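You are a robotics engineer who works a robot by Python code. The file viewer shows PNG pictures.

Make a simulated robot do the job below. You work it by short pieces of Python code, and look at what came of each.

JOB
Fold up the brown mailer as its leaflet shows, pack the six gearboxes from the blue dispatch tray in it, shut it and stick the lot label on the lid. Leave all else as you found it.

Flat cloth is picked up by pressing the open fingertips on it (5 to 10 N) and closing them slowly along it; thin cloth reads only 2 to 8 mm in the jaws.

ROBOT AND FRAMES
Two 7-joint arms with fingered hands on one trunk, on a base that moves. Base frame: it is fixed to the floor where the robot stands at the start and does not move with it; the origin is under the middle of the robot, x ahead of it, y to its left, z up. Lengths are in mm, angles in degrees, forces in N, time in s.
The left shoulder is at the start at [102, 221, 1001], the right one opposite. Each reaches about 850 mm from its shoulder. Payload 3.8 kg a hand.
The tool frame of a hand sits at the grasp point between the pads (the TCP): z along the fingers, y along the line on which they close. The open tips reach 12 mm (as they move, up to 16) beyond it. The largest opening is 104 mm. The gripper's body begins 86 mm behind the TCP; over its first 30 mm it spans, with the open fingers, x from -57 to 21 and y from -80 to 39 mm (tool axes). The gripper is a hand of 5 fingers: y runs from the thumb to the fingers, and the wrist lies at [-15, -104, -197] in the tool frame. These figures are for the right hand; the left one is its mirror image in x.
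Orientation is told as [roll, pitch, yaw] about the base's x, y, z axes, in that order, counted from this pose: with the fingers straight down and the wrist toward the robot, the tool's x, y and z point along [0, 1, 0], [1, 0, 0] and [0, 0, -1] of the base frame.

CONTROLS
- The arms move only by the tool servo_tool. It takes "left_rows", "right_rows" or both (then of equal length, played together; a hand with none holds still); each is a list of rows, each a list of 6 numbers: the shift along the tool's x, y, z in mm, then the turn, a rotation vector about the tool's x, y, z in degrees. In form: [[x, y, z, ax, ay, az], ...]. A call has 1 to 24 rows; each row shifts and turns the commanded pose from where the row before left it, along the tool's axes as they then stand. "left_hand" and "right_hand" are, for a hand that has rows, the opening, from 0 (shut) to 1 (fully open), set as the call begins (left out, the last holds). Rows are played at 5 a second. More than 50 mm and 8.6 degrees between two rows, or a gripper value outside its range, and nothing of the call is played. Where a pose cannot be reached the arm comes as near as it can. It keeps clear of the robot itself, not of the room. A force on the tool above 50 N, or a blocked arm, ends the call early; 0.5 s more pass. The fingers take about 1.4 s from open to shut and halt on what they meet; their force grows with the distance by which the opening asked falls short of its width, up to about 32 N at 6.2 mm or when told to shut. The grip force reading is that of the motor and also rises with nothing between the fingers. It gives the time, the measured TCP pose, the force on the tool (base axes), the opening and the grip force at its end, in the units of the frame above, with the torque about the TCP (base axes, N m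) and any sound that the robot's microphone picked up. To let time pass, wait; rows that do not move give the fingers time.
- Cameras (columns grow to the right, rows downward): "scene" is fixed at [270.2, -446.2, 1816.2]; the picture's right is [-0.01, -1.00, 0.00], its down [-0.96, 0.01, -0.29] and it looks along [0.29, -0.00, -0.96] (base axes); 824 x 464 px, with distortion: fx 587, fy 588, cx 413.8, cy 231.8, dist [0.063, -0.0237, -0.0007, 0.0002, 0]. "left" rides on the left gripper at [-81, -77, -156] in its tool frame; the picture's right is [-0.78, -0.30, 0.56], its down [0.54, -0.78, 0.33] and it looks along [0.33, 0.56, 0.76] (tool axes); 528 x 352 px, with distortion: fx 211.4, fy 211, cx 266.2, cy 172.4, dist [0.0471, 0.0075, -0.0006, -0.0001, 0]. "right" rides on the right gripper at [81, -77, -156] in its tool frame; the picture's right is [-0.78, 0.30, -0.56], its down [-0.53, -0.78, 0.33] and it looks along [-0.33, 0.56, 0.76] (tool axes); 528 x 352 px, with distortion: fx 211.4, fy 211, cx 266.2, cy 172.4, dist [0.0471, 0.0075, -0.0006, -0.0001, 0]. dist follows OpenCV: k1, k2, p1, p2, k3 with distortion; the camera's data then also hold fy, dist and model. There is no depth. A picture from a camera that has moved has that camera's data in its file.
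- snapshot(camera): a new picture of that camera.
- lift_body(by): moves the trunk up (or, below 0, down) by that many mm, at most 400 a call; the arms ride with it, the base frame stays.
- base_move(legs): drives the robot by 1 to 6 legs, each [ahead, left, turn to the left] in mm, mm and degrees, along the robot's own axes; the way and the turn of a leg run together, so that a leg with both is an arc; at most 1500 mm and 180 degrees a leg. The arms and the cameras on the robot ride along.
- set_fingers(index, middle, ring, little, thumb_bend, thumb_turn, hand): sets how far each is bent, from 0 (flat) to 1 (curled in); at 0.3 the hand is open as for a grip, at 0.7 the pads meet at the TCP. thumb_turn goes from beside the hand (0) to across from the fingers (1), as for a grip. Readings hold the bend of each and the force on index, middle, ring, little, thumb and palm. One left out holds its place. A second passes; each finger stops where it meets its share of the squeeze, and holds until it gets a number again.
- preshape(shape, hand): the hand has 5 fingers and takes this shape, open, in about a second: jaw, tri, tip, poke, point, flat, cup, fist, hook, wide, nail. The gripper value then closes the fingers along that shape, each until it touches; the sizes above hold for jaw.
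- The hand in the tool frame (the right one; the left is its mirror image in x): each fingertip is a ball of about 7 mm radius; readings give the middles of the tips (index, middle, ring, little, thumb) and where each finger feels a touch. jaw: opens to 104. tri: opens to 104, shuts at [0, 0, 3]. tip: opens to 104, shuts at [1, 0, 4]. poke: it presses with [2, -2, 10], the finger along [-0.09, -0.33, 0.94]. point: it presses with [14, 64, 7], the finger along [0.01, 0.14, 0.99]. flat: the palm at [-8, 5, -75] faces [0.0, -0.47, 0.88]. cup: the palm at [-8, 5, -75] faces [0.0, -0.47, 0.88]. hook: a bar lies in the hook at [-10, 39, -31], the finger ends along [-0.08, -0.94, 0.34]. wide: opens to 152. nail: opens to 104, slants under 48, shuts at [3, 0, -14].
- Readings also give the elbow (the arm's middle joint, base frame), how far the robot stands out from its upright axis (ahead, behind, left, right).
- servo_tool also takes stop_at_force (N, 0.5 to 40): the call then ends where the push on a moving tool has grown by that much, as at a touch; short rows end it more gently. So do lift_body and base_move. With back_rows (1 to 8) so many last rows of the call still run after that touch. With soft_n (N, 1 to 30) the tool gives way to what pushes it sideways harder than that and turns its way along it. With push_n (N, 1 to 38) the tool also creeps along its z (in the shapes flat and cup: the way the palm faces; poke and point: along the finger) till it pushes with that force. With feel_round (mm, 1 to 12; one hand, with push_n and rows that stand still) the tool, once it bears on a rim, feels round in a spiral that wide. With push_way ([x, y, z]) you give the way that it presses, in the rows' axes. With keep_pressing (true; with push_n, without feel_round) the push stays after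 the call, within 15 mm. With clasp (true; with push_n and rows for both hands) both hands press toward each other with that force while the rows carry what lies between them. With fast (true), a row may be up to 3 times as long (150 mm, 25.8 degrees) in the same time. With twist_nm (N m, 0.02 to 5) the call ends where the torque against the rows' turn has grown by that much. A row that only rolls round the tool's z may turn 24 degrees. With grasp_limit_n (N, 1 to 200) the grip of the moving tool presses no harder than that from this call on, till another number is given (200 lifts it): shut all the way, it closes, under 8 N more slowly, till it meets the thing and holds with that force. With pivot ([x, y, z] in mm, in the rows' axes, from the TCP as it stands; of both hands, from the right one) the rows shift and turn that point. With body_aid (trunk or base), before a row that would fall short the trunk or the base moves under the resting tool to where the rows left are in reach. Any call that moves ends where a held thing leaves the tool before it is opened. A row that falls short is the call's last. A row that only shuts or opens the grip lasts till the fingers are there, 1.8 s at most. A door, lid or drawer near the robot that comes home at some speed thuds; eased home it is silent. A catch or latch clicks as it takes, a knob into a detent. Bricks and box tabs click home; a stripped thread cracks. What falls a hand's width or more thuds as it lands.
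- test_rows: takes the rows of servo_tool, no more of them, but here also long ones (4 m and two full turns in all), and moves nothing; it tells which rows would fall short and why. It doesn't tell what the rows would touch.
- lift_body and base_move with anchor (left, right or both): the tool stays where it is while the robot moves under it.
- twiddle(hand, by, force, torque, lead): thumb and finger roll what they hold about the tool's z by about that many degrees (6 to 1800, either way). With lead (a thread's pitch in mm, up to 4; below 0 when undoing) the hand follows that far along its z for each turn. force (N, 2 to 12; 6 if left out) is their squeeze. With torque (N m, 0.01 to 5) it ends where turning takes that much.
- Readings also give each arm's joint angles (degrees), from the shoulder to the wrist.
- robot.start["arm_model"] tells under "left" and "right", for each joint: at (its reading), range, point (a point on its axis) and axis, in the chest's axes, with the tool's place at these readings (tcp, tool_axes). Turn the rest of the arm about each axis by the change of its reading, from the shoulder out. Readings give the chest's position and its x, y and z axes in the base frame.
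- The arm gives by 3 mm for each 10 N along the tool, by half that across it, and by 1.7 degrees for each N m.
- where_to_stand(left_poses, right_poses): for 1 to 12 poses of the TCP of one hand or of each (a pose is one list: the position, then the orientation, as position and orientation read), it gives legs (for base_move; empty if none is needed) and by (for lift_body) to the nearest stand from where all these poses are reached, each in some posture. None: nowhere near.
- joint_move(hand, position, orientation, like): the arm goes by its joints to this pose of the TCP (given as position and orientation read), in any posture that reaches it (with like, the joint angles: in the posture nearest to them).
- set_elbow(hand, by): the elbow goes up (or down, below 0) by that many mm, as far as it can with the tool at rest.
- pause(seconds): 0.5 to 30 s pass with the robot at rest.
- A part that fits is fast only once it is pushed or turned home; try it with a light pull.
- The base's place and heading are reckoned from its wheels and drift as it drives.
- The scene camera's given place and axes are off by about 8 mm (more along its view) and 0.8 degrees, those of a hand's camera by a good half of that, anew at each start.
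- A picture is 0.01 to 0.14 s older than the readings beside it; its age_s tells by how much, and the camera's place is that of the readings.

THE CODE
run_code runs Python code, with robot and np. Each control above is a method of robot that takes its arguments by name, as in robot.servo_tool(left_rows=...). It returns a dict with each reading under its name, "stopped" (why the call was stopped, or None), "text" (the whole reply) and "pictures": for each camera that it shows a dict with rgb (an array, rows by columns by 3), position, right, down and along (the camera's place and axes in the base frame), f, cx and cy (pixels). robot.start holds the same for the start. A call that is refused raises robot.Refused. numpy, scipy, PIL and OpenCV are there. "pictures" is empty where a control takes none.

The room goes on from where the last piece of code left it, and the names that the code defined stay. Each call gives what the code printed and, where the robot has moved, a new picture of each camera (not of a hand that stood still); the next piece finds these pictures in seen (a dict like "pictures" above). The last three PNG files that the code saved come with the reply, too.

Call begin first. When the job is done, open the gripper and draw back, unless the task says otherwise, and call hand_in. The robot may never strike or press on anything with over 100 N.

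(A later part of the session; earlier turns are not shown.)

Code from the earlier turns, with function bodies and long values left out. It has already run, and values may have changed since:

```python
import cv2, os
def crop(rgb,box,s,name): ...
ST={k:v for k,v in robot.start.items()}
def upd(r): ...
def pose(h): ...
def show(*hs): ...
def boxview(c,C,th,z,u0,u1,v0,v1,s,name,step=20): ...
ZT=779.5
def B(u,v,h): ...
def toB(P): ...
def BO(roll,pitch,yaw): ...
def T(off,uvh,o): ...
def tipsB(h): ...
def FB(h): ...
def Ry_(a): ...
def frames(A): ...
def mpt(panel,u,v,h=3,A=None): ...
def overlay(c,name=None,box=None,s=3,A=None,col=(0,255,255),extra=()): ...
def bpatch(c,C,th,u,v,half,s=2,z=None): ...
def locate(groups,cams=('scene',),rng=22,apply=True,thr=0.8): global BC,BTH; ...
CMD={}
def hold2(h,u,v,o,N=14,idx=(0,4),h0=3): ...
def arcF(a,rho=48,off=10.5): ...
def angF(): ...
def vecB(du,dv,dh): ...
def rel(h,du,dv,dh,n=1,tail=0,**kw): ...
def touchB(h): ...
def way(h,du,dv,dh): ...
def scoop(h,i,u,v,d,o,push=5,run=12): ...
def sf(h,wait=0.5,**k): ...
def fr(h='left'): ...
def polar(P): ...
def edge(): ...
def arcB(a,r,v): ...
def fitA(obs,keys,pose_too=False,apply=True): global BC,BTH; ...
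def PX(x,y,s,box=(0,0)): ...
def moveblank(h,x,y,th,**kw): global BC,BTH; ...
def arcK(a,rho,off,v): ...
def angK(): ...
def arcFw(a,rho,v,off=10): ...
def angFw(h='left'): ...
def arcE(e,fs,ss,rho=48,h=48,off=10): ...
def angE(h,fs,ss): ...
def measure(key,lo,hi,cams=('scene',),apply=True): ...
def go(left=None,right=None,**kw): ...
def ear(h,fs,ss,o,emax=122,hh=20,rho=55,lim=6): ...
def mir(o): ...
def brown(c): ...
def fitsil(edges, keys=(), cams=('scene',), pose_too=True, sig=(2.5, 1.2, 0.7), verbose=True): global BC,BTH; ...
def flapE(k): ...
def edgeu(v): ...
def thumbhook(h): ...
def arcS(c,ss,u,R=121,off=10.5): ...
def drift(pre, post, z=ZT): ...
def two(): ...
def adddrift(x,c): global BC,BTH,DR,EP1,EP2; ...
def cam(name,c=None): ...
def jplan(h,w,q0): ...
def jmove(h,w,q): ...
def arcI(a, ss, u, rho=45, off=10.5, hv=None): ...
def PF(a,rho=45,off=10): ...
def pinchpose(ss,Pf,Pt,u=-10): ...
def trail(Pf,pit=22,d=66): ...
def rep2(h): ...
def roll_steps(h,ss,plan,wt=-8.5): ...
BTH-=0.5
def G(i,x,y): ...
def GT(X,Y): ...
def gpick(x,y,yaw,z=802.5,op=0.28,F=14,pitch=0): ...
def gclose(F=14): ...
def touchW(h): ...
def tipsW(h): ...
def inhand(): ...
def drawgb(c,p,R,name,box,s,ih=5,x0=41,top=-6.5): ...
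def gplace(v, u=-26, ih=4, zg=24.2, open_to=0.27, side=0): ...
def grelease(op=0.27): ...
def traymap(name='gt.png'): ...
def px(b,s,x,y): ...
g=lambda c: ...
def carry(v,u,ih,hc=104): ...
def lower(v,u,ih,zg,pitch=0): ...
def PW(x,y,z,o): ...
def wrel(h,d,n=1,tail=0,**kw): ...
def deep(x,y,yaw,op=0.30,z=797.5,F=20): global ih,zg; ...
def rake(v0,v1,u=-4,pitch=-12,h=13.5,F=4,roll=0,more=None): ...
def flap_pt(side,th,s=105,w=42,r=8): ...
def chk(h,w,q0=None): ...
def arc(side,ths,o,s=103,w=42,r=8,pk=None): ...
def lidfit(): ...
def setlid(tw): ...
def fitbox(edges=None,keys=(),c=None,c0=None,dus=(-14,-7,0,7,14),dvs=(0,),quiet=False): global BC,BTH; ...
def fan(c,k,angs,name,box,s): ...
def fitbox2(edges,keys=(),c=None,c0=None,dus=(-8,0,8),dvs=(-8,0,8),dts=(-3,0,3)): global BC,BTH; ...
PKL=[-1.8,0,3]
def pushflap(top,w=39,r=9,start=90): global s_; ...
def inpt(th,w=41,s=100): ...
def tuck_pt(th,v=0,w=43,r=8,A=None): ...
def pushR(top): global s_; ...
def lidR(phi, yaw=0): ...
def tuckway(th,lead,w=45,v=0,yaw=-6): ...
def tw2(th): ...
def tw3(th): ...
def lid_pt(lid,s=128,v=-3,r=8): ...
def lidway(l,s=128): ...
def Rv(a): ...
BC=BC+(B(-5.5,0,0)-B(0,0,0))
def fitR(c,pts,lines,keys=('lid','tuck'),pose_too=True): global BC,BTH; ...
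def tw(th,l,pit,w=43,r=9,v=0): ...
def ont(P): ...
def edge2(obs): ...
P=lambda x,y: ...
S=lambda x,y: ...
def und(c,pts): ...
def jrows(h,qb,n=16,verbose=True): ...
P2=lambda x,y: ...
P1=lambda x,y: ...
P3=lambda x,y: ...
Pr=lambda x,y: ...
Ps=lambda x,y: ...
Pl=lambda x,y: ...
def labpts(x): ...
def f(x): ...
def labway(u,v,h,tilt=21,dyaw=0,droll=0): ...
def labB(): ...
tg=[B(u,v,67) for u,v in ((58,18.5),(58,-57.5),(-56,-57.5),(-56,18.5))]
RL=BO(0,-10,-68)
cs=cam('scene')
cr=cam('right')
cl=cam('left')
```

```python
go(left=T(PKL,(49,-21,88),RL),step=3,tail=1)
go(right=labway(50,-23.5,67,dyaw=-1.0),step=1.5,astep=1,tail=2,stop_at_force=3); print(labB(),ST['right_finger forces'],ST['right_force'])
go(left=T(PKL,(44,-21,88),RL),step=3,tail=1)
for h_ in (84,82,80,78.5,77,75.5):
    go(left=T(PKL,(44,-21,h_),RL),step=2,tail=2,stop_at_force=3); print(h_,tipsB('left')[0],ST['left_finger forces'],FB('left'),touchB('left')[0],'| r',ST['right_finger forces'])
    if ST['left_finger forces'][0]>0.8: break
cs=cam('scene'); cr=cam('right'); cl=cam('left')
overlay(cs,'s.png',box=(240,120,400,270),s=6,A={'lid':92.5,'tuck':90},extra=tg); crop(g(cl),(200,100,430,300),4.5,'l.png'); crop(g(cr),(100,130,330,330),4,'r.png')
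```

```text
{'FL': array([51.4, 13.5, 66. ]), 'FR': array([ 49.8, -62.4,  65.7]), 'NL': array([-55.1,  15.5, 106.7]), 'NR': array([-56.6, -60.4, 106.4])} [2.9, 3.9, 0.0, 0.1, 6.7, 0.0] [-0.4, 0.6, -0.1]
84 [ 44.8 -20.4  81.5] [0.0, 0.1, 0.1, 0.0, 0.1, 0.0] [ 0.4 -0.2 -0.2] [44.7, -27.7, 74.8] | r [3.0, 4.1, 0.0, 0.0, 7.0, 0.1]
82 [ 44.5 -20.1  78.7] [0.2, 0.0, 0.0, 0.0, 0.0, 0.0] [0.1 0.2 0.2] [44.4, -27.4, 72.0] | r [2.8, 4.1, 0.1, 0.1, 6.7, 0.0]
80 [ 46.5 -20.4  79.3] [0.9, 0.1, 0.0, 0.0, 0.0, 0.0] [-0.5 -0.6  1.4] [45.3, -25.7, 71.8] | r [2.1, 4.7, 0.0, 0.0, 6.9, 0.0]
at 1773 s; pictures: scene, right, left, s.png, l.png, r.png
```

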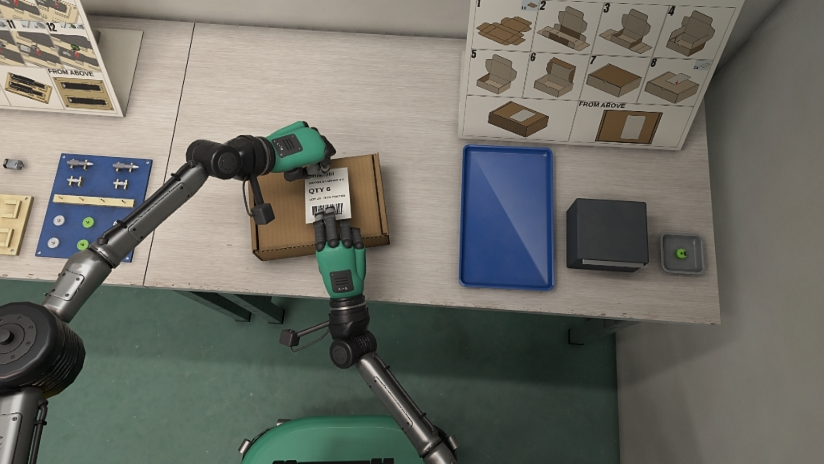

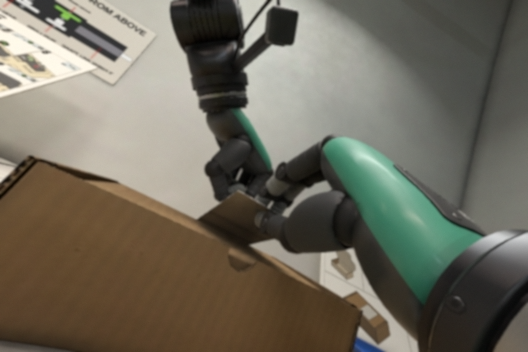

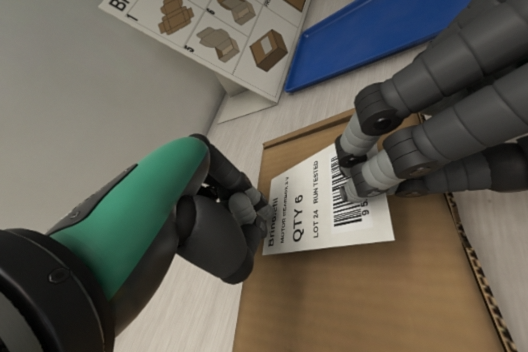

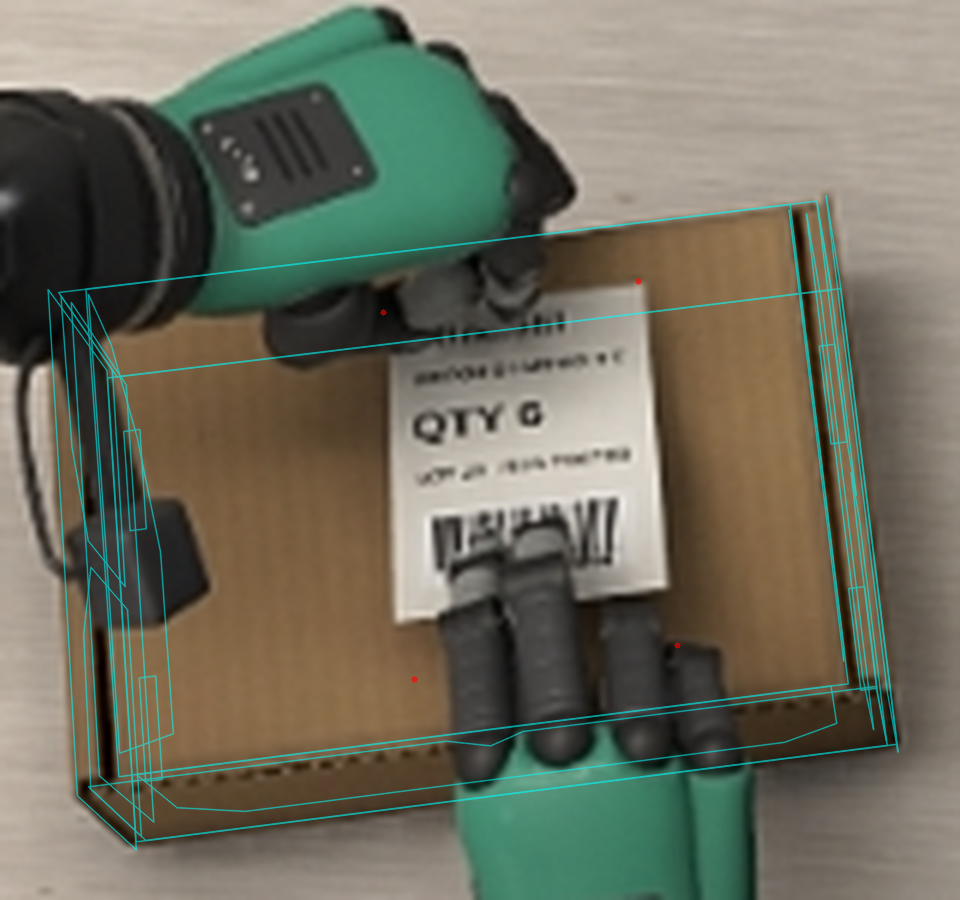

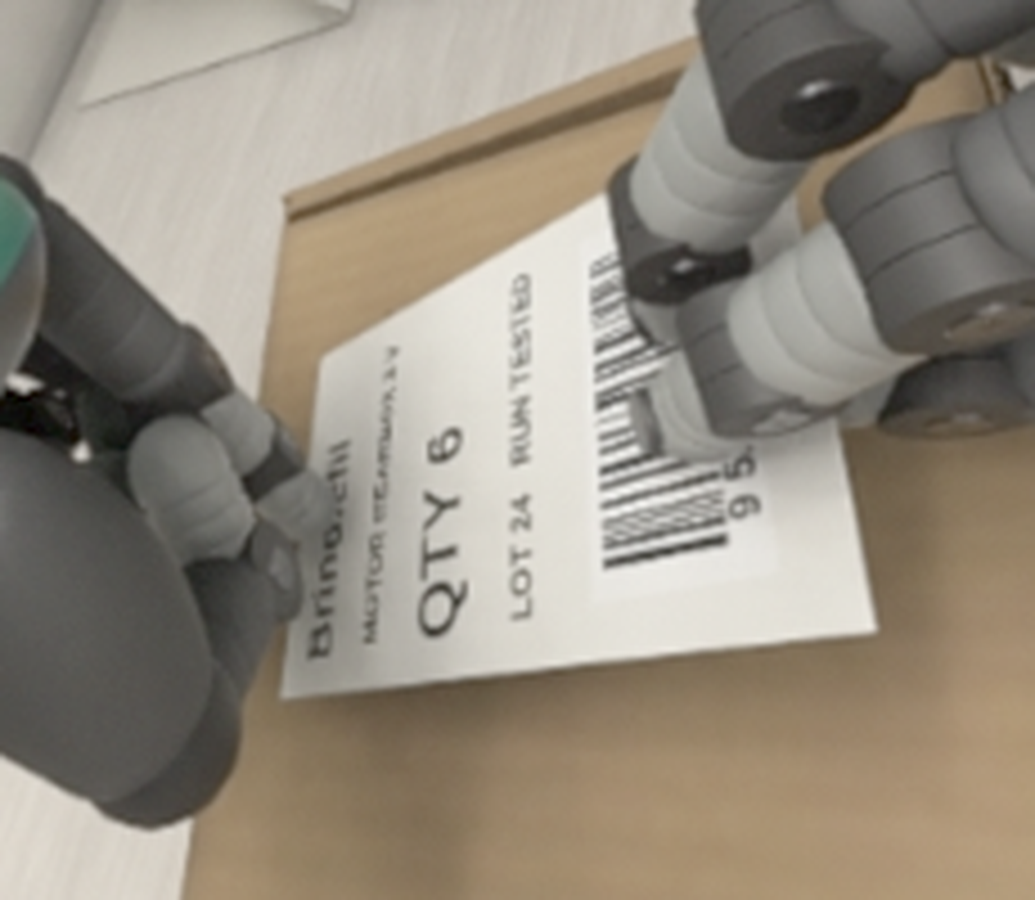

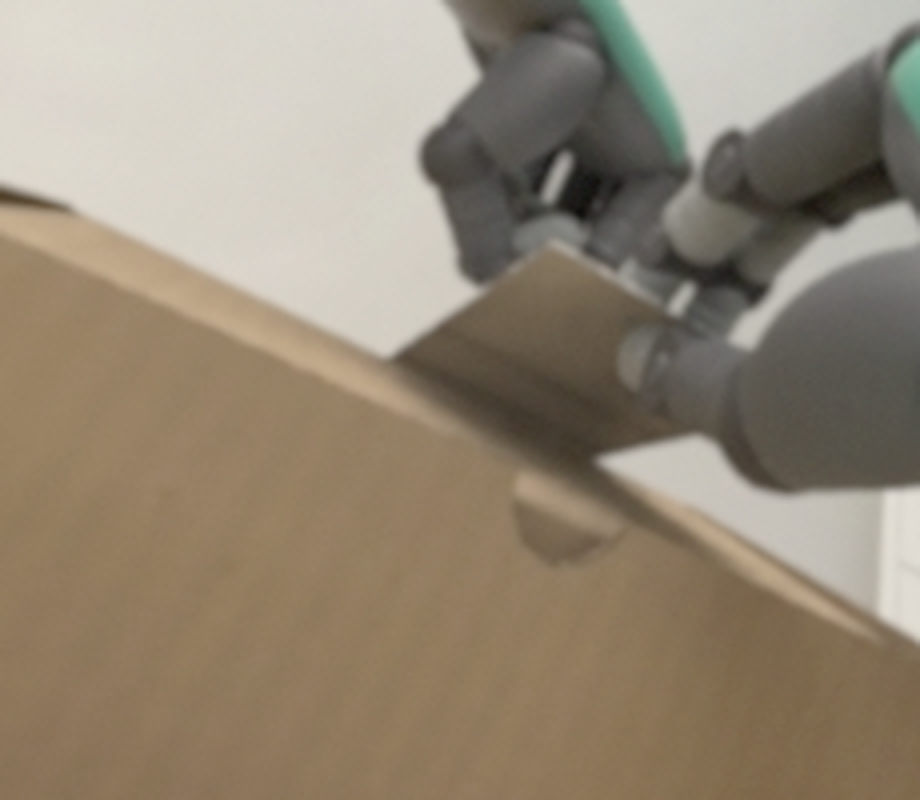

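```python
r=wrel('left',[0,0,0],n=5,push_n=2,keep_pressing=True); print(tipsB('left')[0],ST['left_finger forces'],FB('left'))
upd(robot.servo_tool(right_rows=[[0]*6]*4,right_hand=0.1)); CMD.pop('right',None); print(ST['stopped'],ST['right_width'],ST['right_finger forces'],tipsB('right')[4],tipsB('left')[0],ST['left_finger forces'])
cs=cam('scene'); cl=cam('left'); crop(g(cl),(200,100,430,300),4,'l0.png')
p,R=pose('right')
for du,dh in ((-6,-2),(-12,-4),(-18,-5),(-24,-5),(-34,-4),(-50,0)):
    go(right=(p+B(du,0,dh)-B(0,0,0),R),step=3,stop_at_force=3); print(du,ST['stopped'],ST['right_finger forces'],tipsB('left')[0],ST['left_finger forces'])
upd(robot.pause(seconds=1))
cs=cam('scene'); cr=cam('right'); cl=cam('left')
overlay(cs,'s.png',box=(240,120,400,270),s=6,A={'lid':92.5,'tuck':90},extra=tg); crop(g(cl),(200,100,430,300),4.5,'l.png')
```

```text
[ 45.9 -21.4  78. ] [1.8, 0.1, 0.1, 0.1, 0.0, 0.0] [ 0.5 -0.1  1.5]
None 10.5 [0.0, 0.0, 0.1, 0.1, 0.1, 0.0] [-45.9 -22.2  88.6] [ 45.2 -21.5  78. ] [1.4, 0.0, 0.0, 0.0, 0.0, 0.0]
-6 None [0.1, 0.0, 0.0, 0.1, 0.0, 0.0] [ 42.  -19.   77.5] [0.2, 0.0, 0.0, 0.1, 0.0, 0.1]
-12 None [0.0, 0.1, 0.0, 0.0, 0.0, 0.1] [ 45.  -24.5  76.4] [2.9, 0.0, 0.0, 0.0, 0.1, 0.0]
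-18 None [0.1, 0.1, 0.0, 0.1, 0.0, 0.0] [ 44.9 -23.7  74.9] [1.3, 0.1, 0.0, 0.0, 0.0, 0.0]
-24 None [0.0, 0.1, 0.0, 0.0, 0.1, 0.0] [ 42.5 -17.5  74.9] [0.7, 0.0, 0.0, 0.1, 0.0, 0.1]
-34 None [0.0, 0.0, 0.0, 0.1, 0.1, 0.1] [ 45.6 -19.5  74.6] [1.8, 0.0, 0.1, 0.0, 0.1, 0.0]
-50 None [0.0, 0.0, 0.0, 0.1, 0.0, 0.0] [ 46.7 -20.2  75.7] [3.3, 0.0, 0.0, 0.0, 0.1, 0.0]
at 1785 s; pictures: scene, right, left, l0.png, s.png, l.png
```

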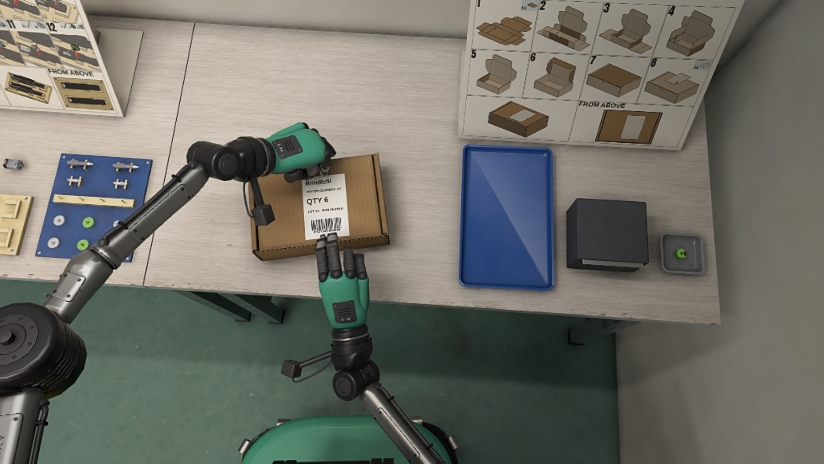

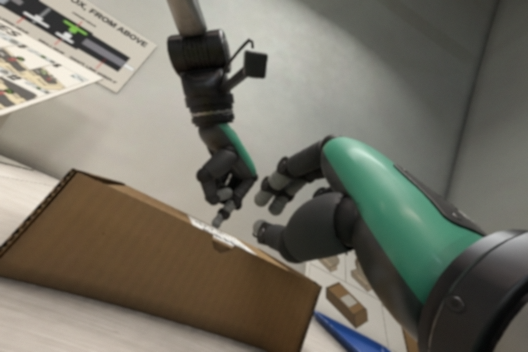

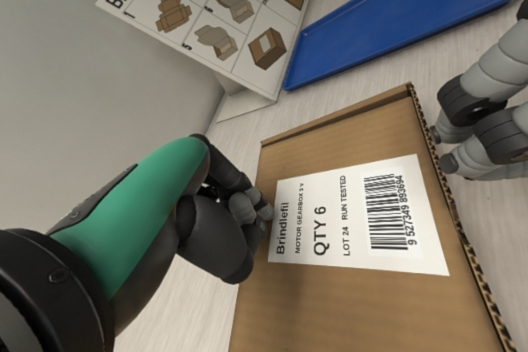

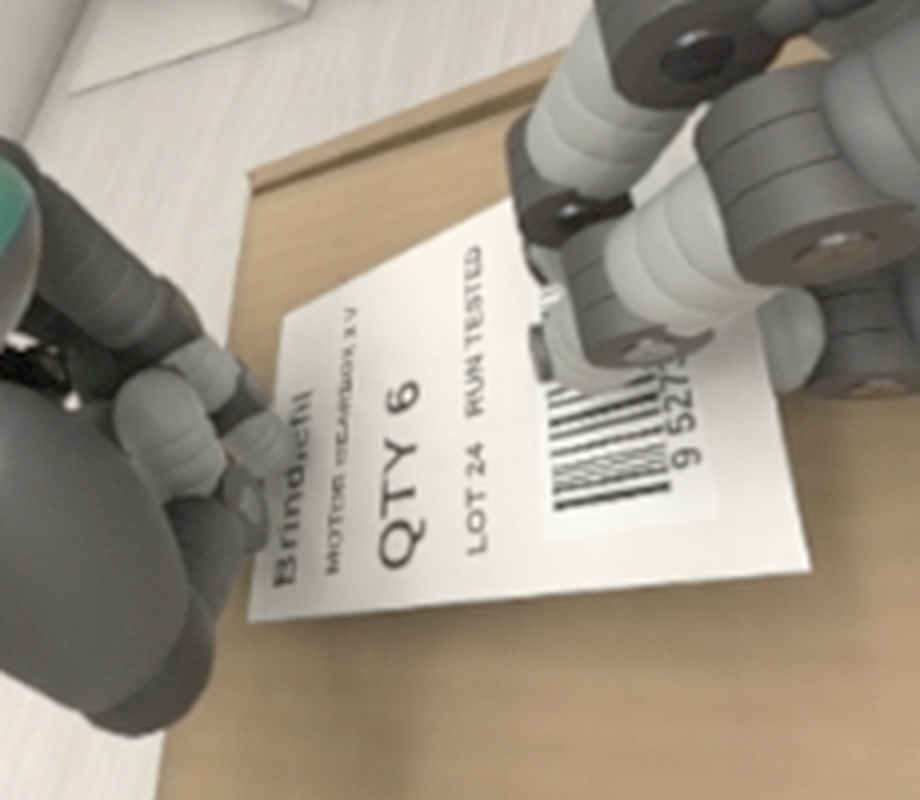

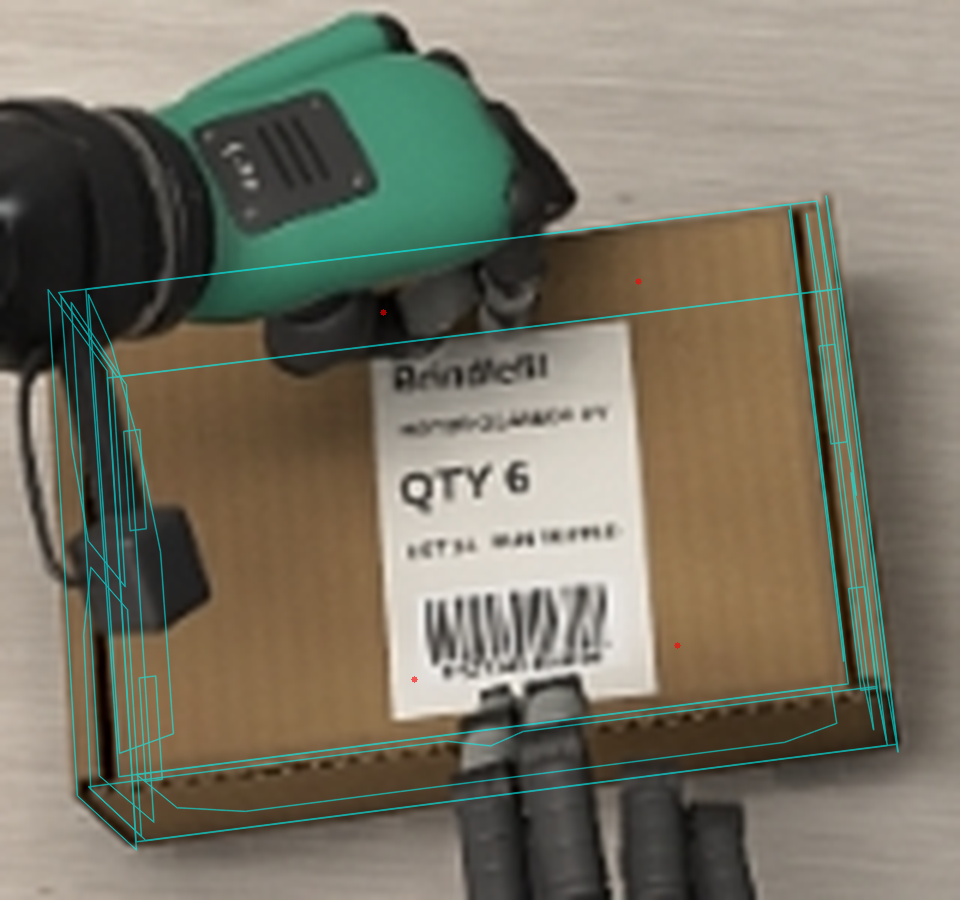

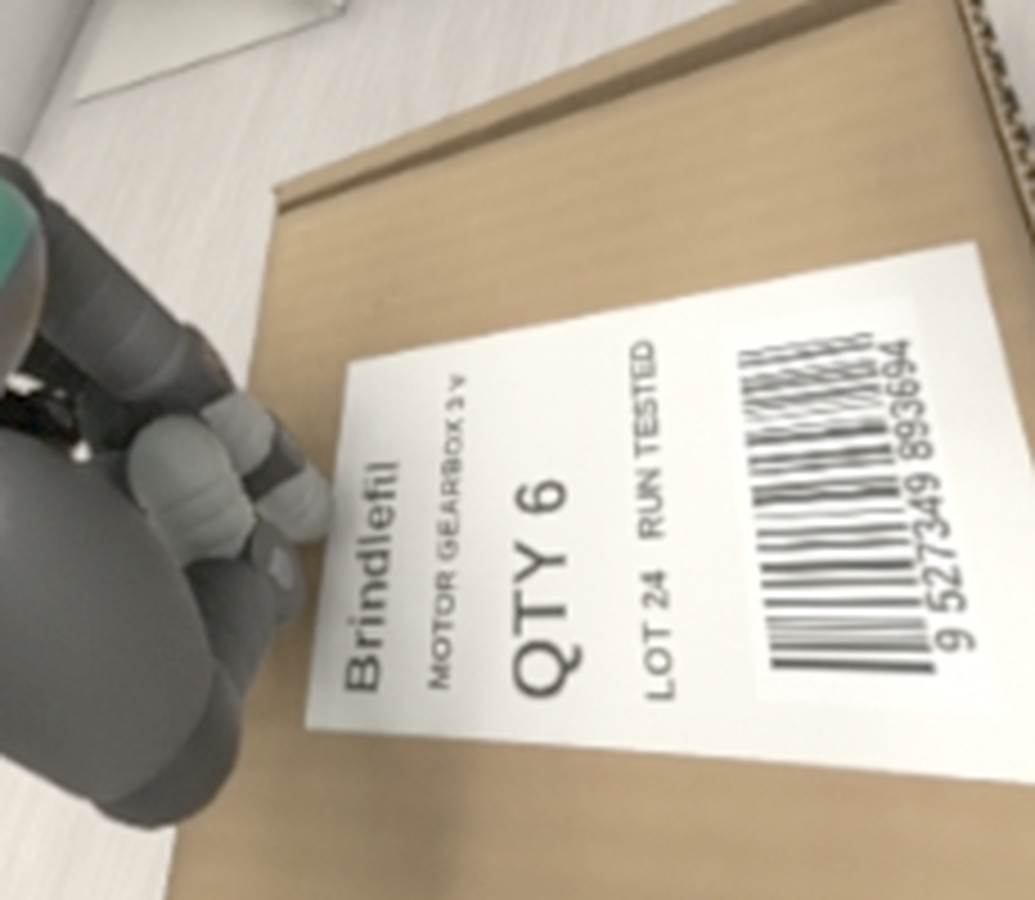

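```python
wrel('left',[0,0,25],n=5,tail=1)
p,R=pose('right'); go(right=(p+[-30,-20,40],R),step=15)
go(left=T(PKL,(15,75,125),RL),step=15,tail=2)
cs=cam('scene'); cl=cam('left')
def labfit(c,thr=None):
    im=boxview(c,BC,BTH,ZT+66.5,-85,85,-125,125,4,None,step=1000).astype(float)
    m=((im[...,2]/np.maximum(im[...,0],1))>0.72)&(im[...,0]>110); m[:44]=0; m[-48:]=0; m[:,:300]=0; m[:,-120:]=0
    m=cv2.morphologyEx(m.astype(np.uint8),cv2.MORPH_CLOSE,np.ones((25,25),np.uint8)); m=cv2.morphologyEx(m,cv2.MORPH_OPEN,np.ones((15,15),np.uint8))
    cn=max(cv2.findContours(m,cv2.RETR_EXTERNAL,cv2.CHAIN_APPROX_NONE)[0],key=cv2.contourArea); (x,y),(w,h),a=cv2.minAreaRect(cn)
    if w>h: w,h,a=h,w,a-90
    print('label centre u %.1f v %.1f size %.1f x %.1f yaw %.1f'%(85-y/4,125-x/4,h/4,w/4,-a)); return 85-y/4,125-x/4,-a
lab=labfit(cs); boxview(cs,BC,BTH,ZT+66.5,-90,90,-130,130,4,'s.png'); crop(g(cl),(230,40,500,300),3.5,'l.png')
```

```text
label centre u -11.5 v -13.6 size 117.3 x 77.7 yaw -1.4
at 1789 s; pictures: scene, right, left, s.png, l.png
```

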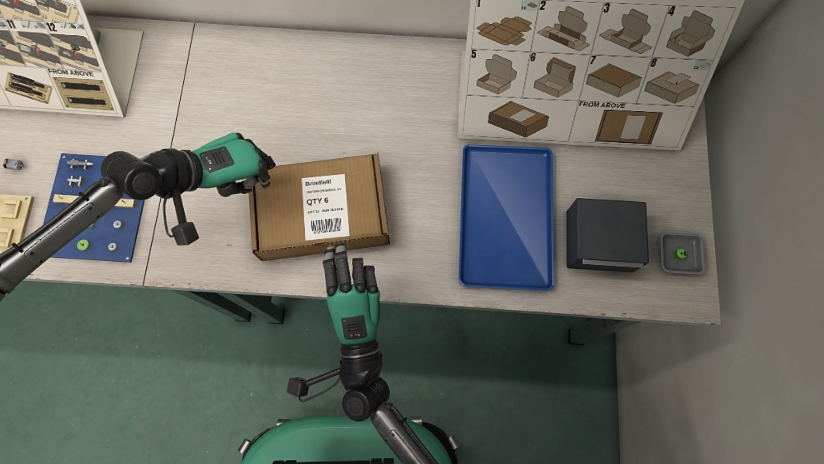

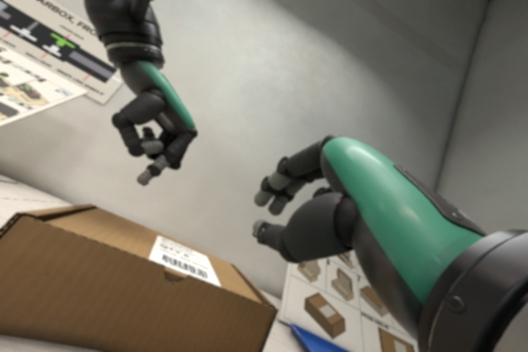

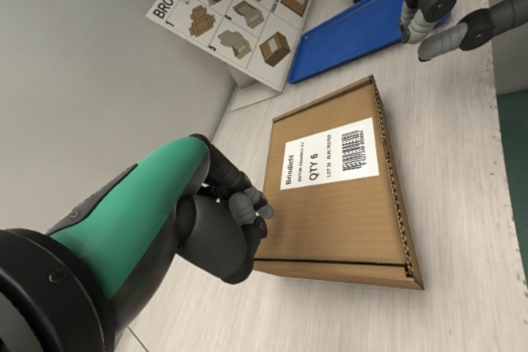

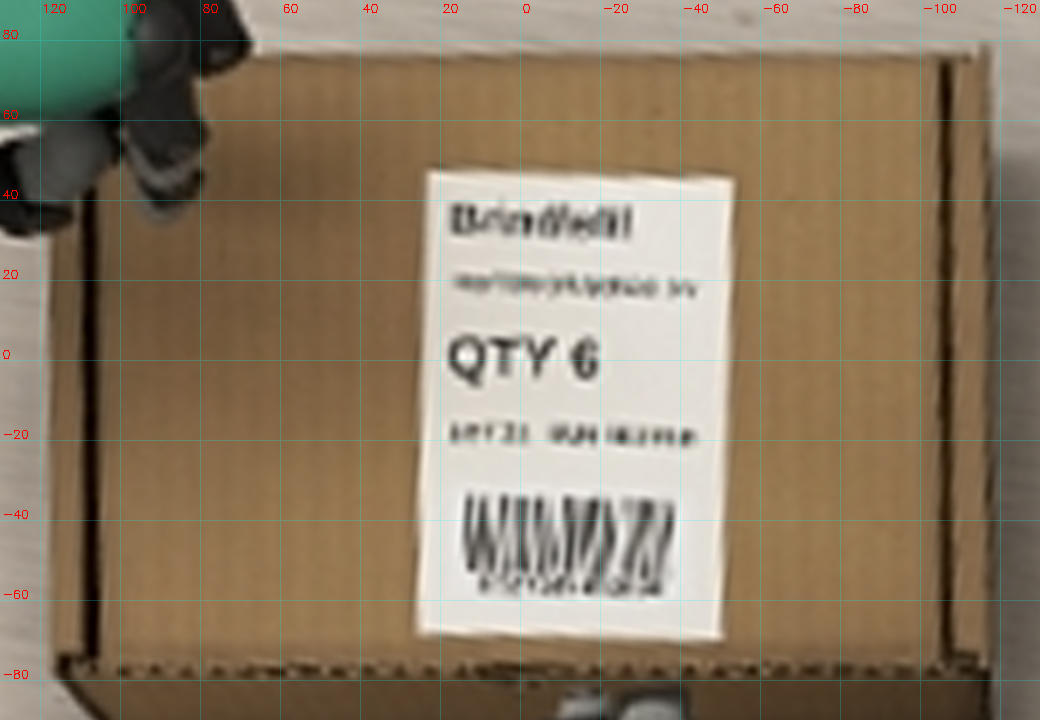

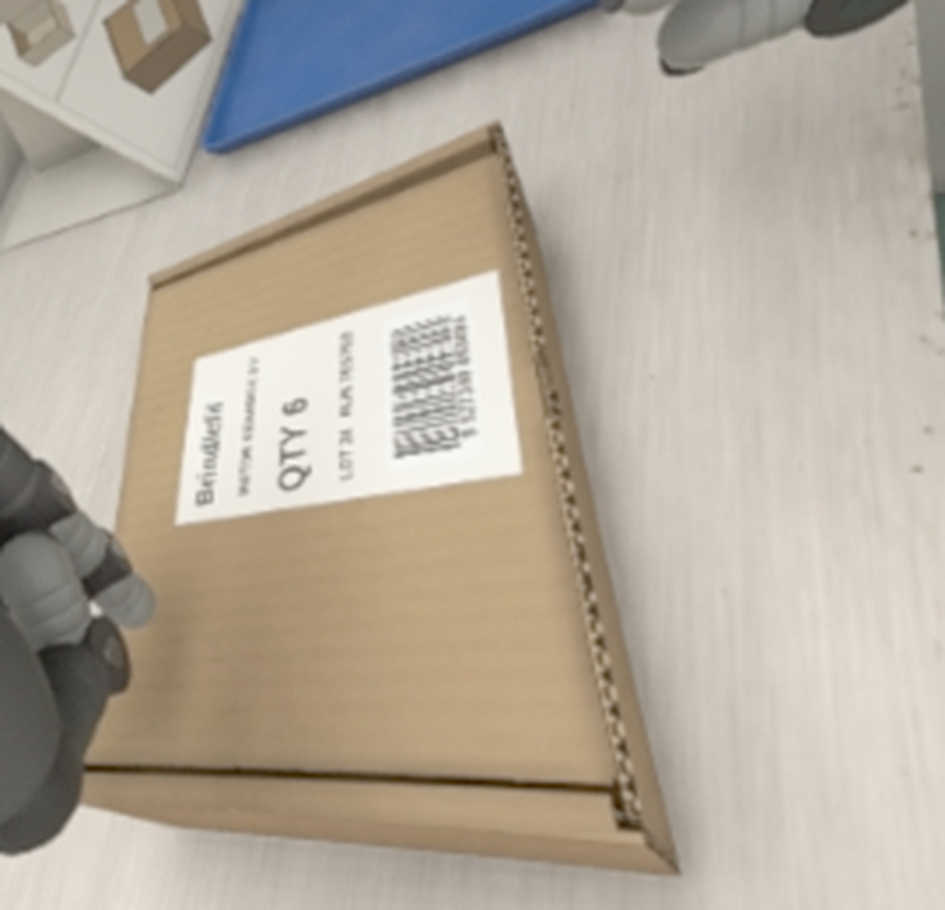

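```python
RL2=BO(0,-28,-62); w=T(PKL,(-17,-13,95),RL2); chk('left',w); print('cam',toB(w[0]+RL2@[-81,-77,-156]),tipsB('right')[:2])
p,R=pose('right'); go(right=(p+[-30,-110,30],R),step=20)
go(left=T(PKL,(-17,-13,110),RL2),step=15,astep=4,stop_at_force=4); go(left=T(PKL,(-17,-13,82),RL2),step=6,tail=2,stop_at_force=3)
for h_ in np.arange(79,70,-1.0):
    go(left=T(PKL,(-17,-13,h_),RL2),step=1.5,tail=2); print(h_,tipsB('left')[0],ST['left_finger forces'],touchB('left')[0])
    if ST['left_finger forces'][0]>0.35: break
cl=cam('left'); crop(g(cl),(200,100,430,300),4,'l0.png'); cs=cam('scene'); boxview(cs,BC,BTH,ZT+66.5,-90,90,-130,130,4,'s.png')
```

```text
left [  86.   34. -108.   86.  114.   -2.  -31.] 0.0 0.0 elbow [ 315.7   99.1 1135.8]
cam [-153.9   75.8  199.2] [[-118.2  -28.9  153.6]
 [-118.   -45.6  153.4]]
  off target left [-1.3 -3.3  1.1] 0.4
79.0 [-16.3 -12.9  78.7] [0.1, 0.1, 0.0, 0.0, 0.0, 0.1] [-17.3, -19.2, 73.2]
78.0 [-16.  -12.5  76.3] [0.0, 0.1, 0.1, 0.0, 0.1, 0.1] [-17.0, -18.7, 70.8]
77.0 [-16.4 -13.5  75.5] [0.0, 0.0, 0.1, 0.0, 0.0, 0.0] [-17.4, -19.8, 70.0]
76.0 [-14.7 -12.4  73.6] [0.0, 0.0, 0.0, 0.0, 0.0, 0.0] [-15.7, -18.6, 68.1]
75.0 [-16.8 -14.5  76.2] [0.1, 0.0, 0.1, 0.0, 0.0, 0.0] [-17.8, -20.7, 70.7]
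74.0 [-17.3 -14.9  76.3] [0.0, 0.0, 0.0, 0.0, 0.0, 0.0] [-18.2, -21.2, 70.8]
73.0 [-16.3 -14.9  75.2] [0.0, 0.1, 0.0, 0.1, 0.0, 0.0] [-17.2, -21.1, 69.7]
72.0 [-16.9 -14.9  73.3] [0.0, 0.0, 0.0, 0.0, 0.0, 0.0] [-17.8, -21.1, 67.8]
71.0 [-17.4 -13.7  73.2] [0.0, 0.0, 0.1, 0.1, 0.0, 0.0] [-18.3, -20.0, 67.7]
at 1805 s; pictures: scene, right, left, l0.png, s.png
```

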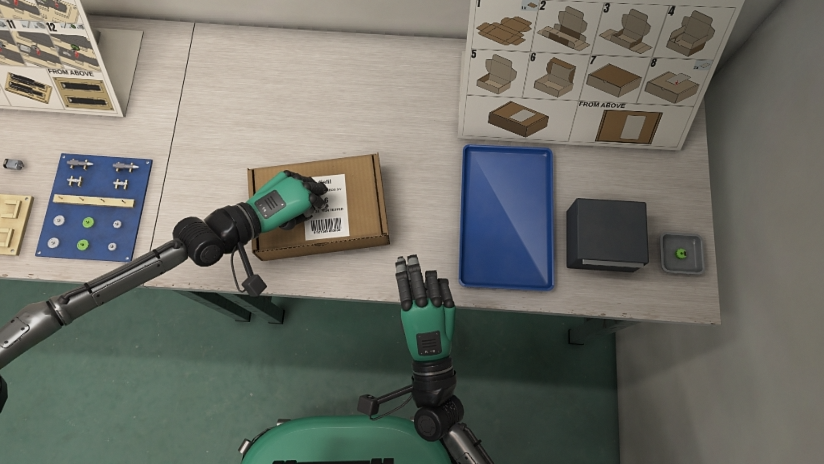

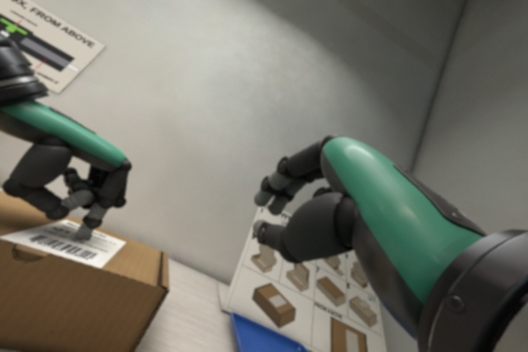

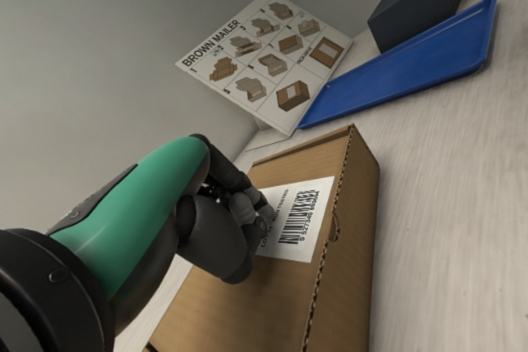

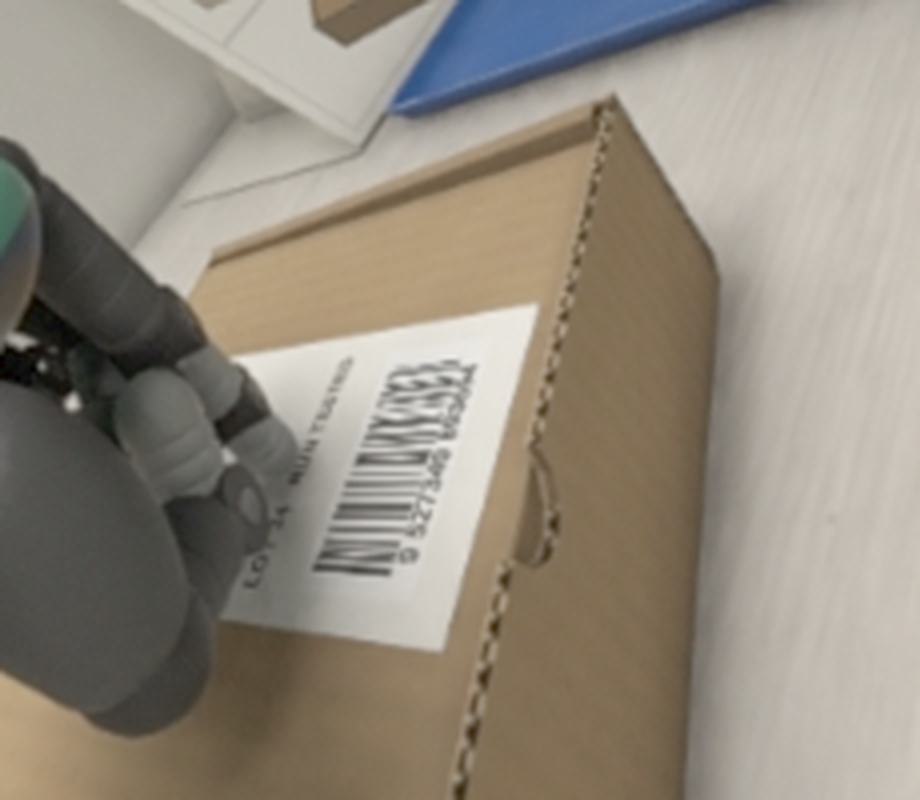

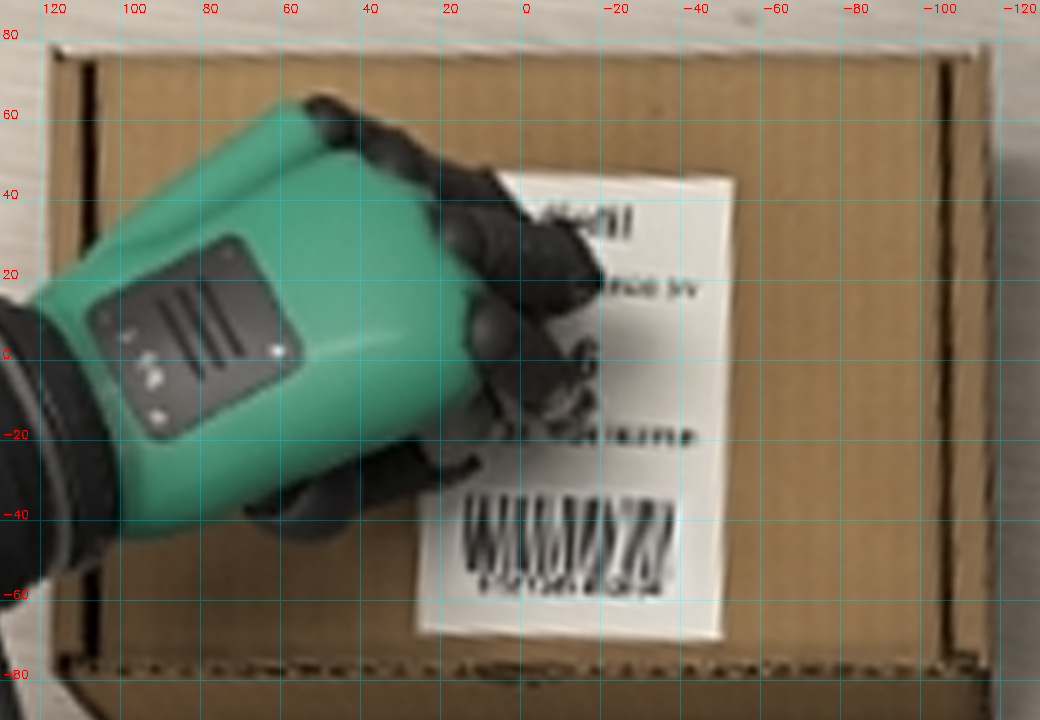

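```python
show('left')
for i in range(8):
    p,R=pose('left'); r=upd(robot.servo_tool(left_rows=[[*map(float,R.T@[0,0,-0.7]),0,0,0],[0]*6,[0]*6])); print(tipsB('left')[0],toB(pose('left')[0]),ST['left_finger forces'])
    if ST['left_finger forces'][0]>0.35: break
dd=B(12,-6,0)-B(0,0,0)+[0,0,0.35]
p,R=pose('left'); r=upd(robot.servo_tool(left_rows=[[*map(float,R.T@dd/12),0,0,0]]*6+[[0]*6]*2)); print(tipsB('left')[0],toB(pose('left')[0]),ST['left_finger forces'],FB('left'))
CMD.clear()
cl=cam('left'); crop(g(cl),(200,100,430,300),4,'l0.png'); cs=cam('scene'); boxview(cs,BC,BTH,ZT+66.5,-90,90,-130,130,4,'s.png')
```

```text
left p [ 605.1 -288.1  855.3] o [  0.2 -28.2 -55.4] F [-0.3 -0.2 -0.1] w 0.0 ff [0.0, 0.0, 0.1, 0.1, 0.0, 0.0] q [78, 34, -99, 83, 100, -5, -24]
[-17.7 -14.1  71.7] [-16.5 -11.2  74.6] [1.3, 0.0, 0.0, 0.0, 0.0, 0.0]
[-12.3 -17.2  71.6] [-11.2 -14.2  74.5] [1.0, 0.1, 0.1, 0.0, 0.0, 0.1] [-0.1  0.  -0.2]
at 1808 s; pictures: scene, left, l0.png, s.png
```

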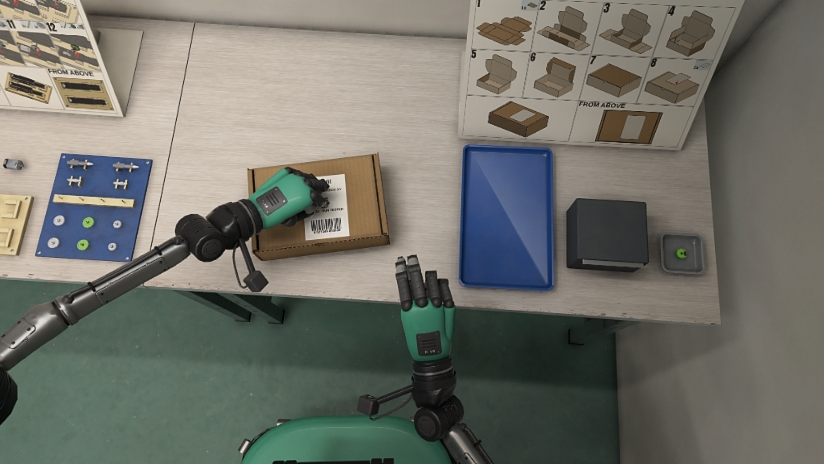

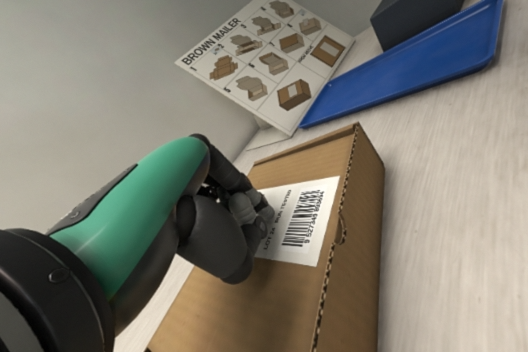

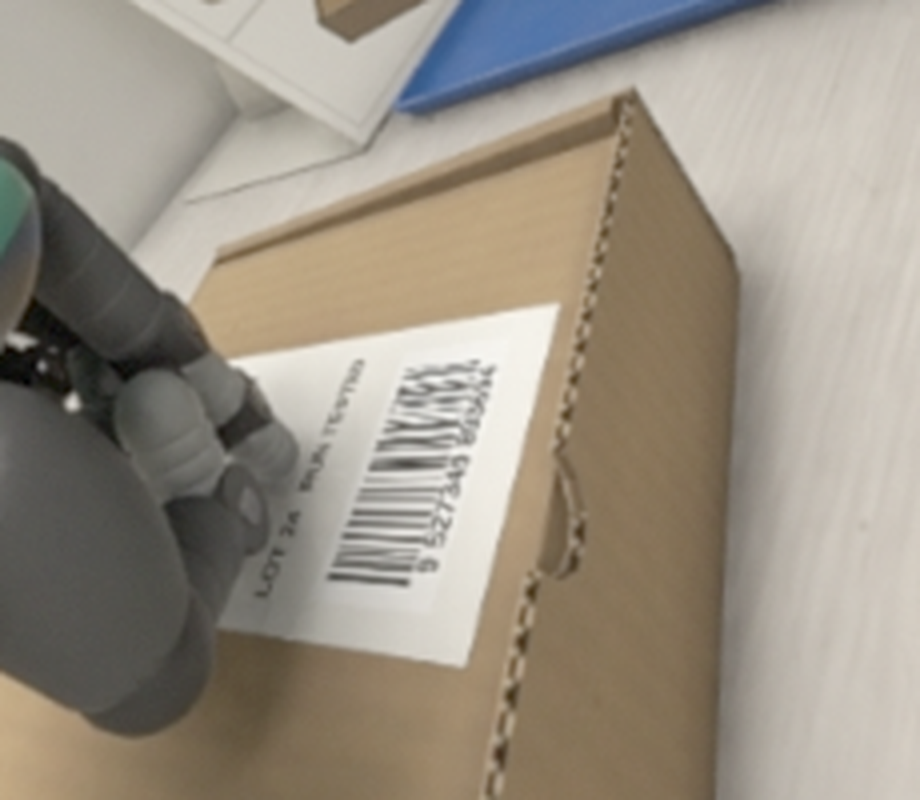

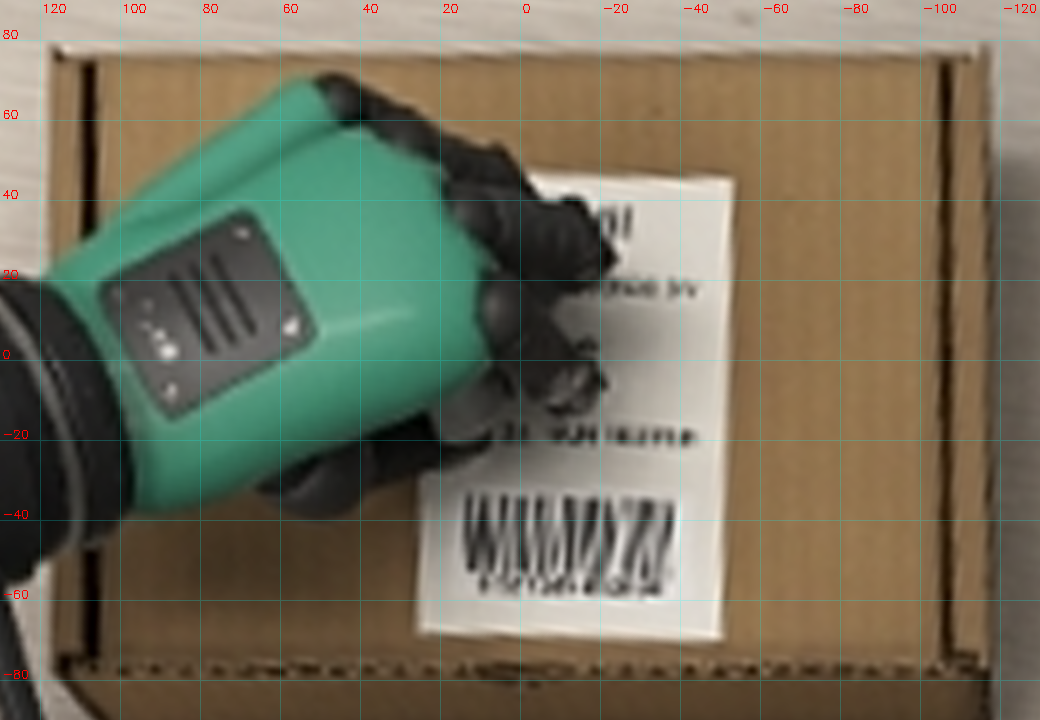

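```python
p,R=pose('left'); r=upd(robot.servo_tool(left_rows=[[*map(float,R.T@dd/12),0,0,0]]*9+[[0]*6]*5)); print(tipsB('left')[0],toB(pose('left')[0]),ST['left_finger forces'],ST['left_mean force'],touchB('left')[0])
CMD.clear()
cl=cam('left'); crop(g(cl),(200,100,430,300),4,'l0.png'); cs=cam('scene'); boxview(cs,BC,BTH,ZT+66.5,-90,90,-130,130,4,'s.png')
```

```text
[  0.  -24.4  73.1] [ -2.  -18.7  74. ] [0.4, 0.1, 0.0, 0.0, 0.1, 0.0] [-0.5, 0.18, 0.96] [0.2, -25.0, 66.3]
at 1810 s; pictures: scene, left, l0.png, s.png
```

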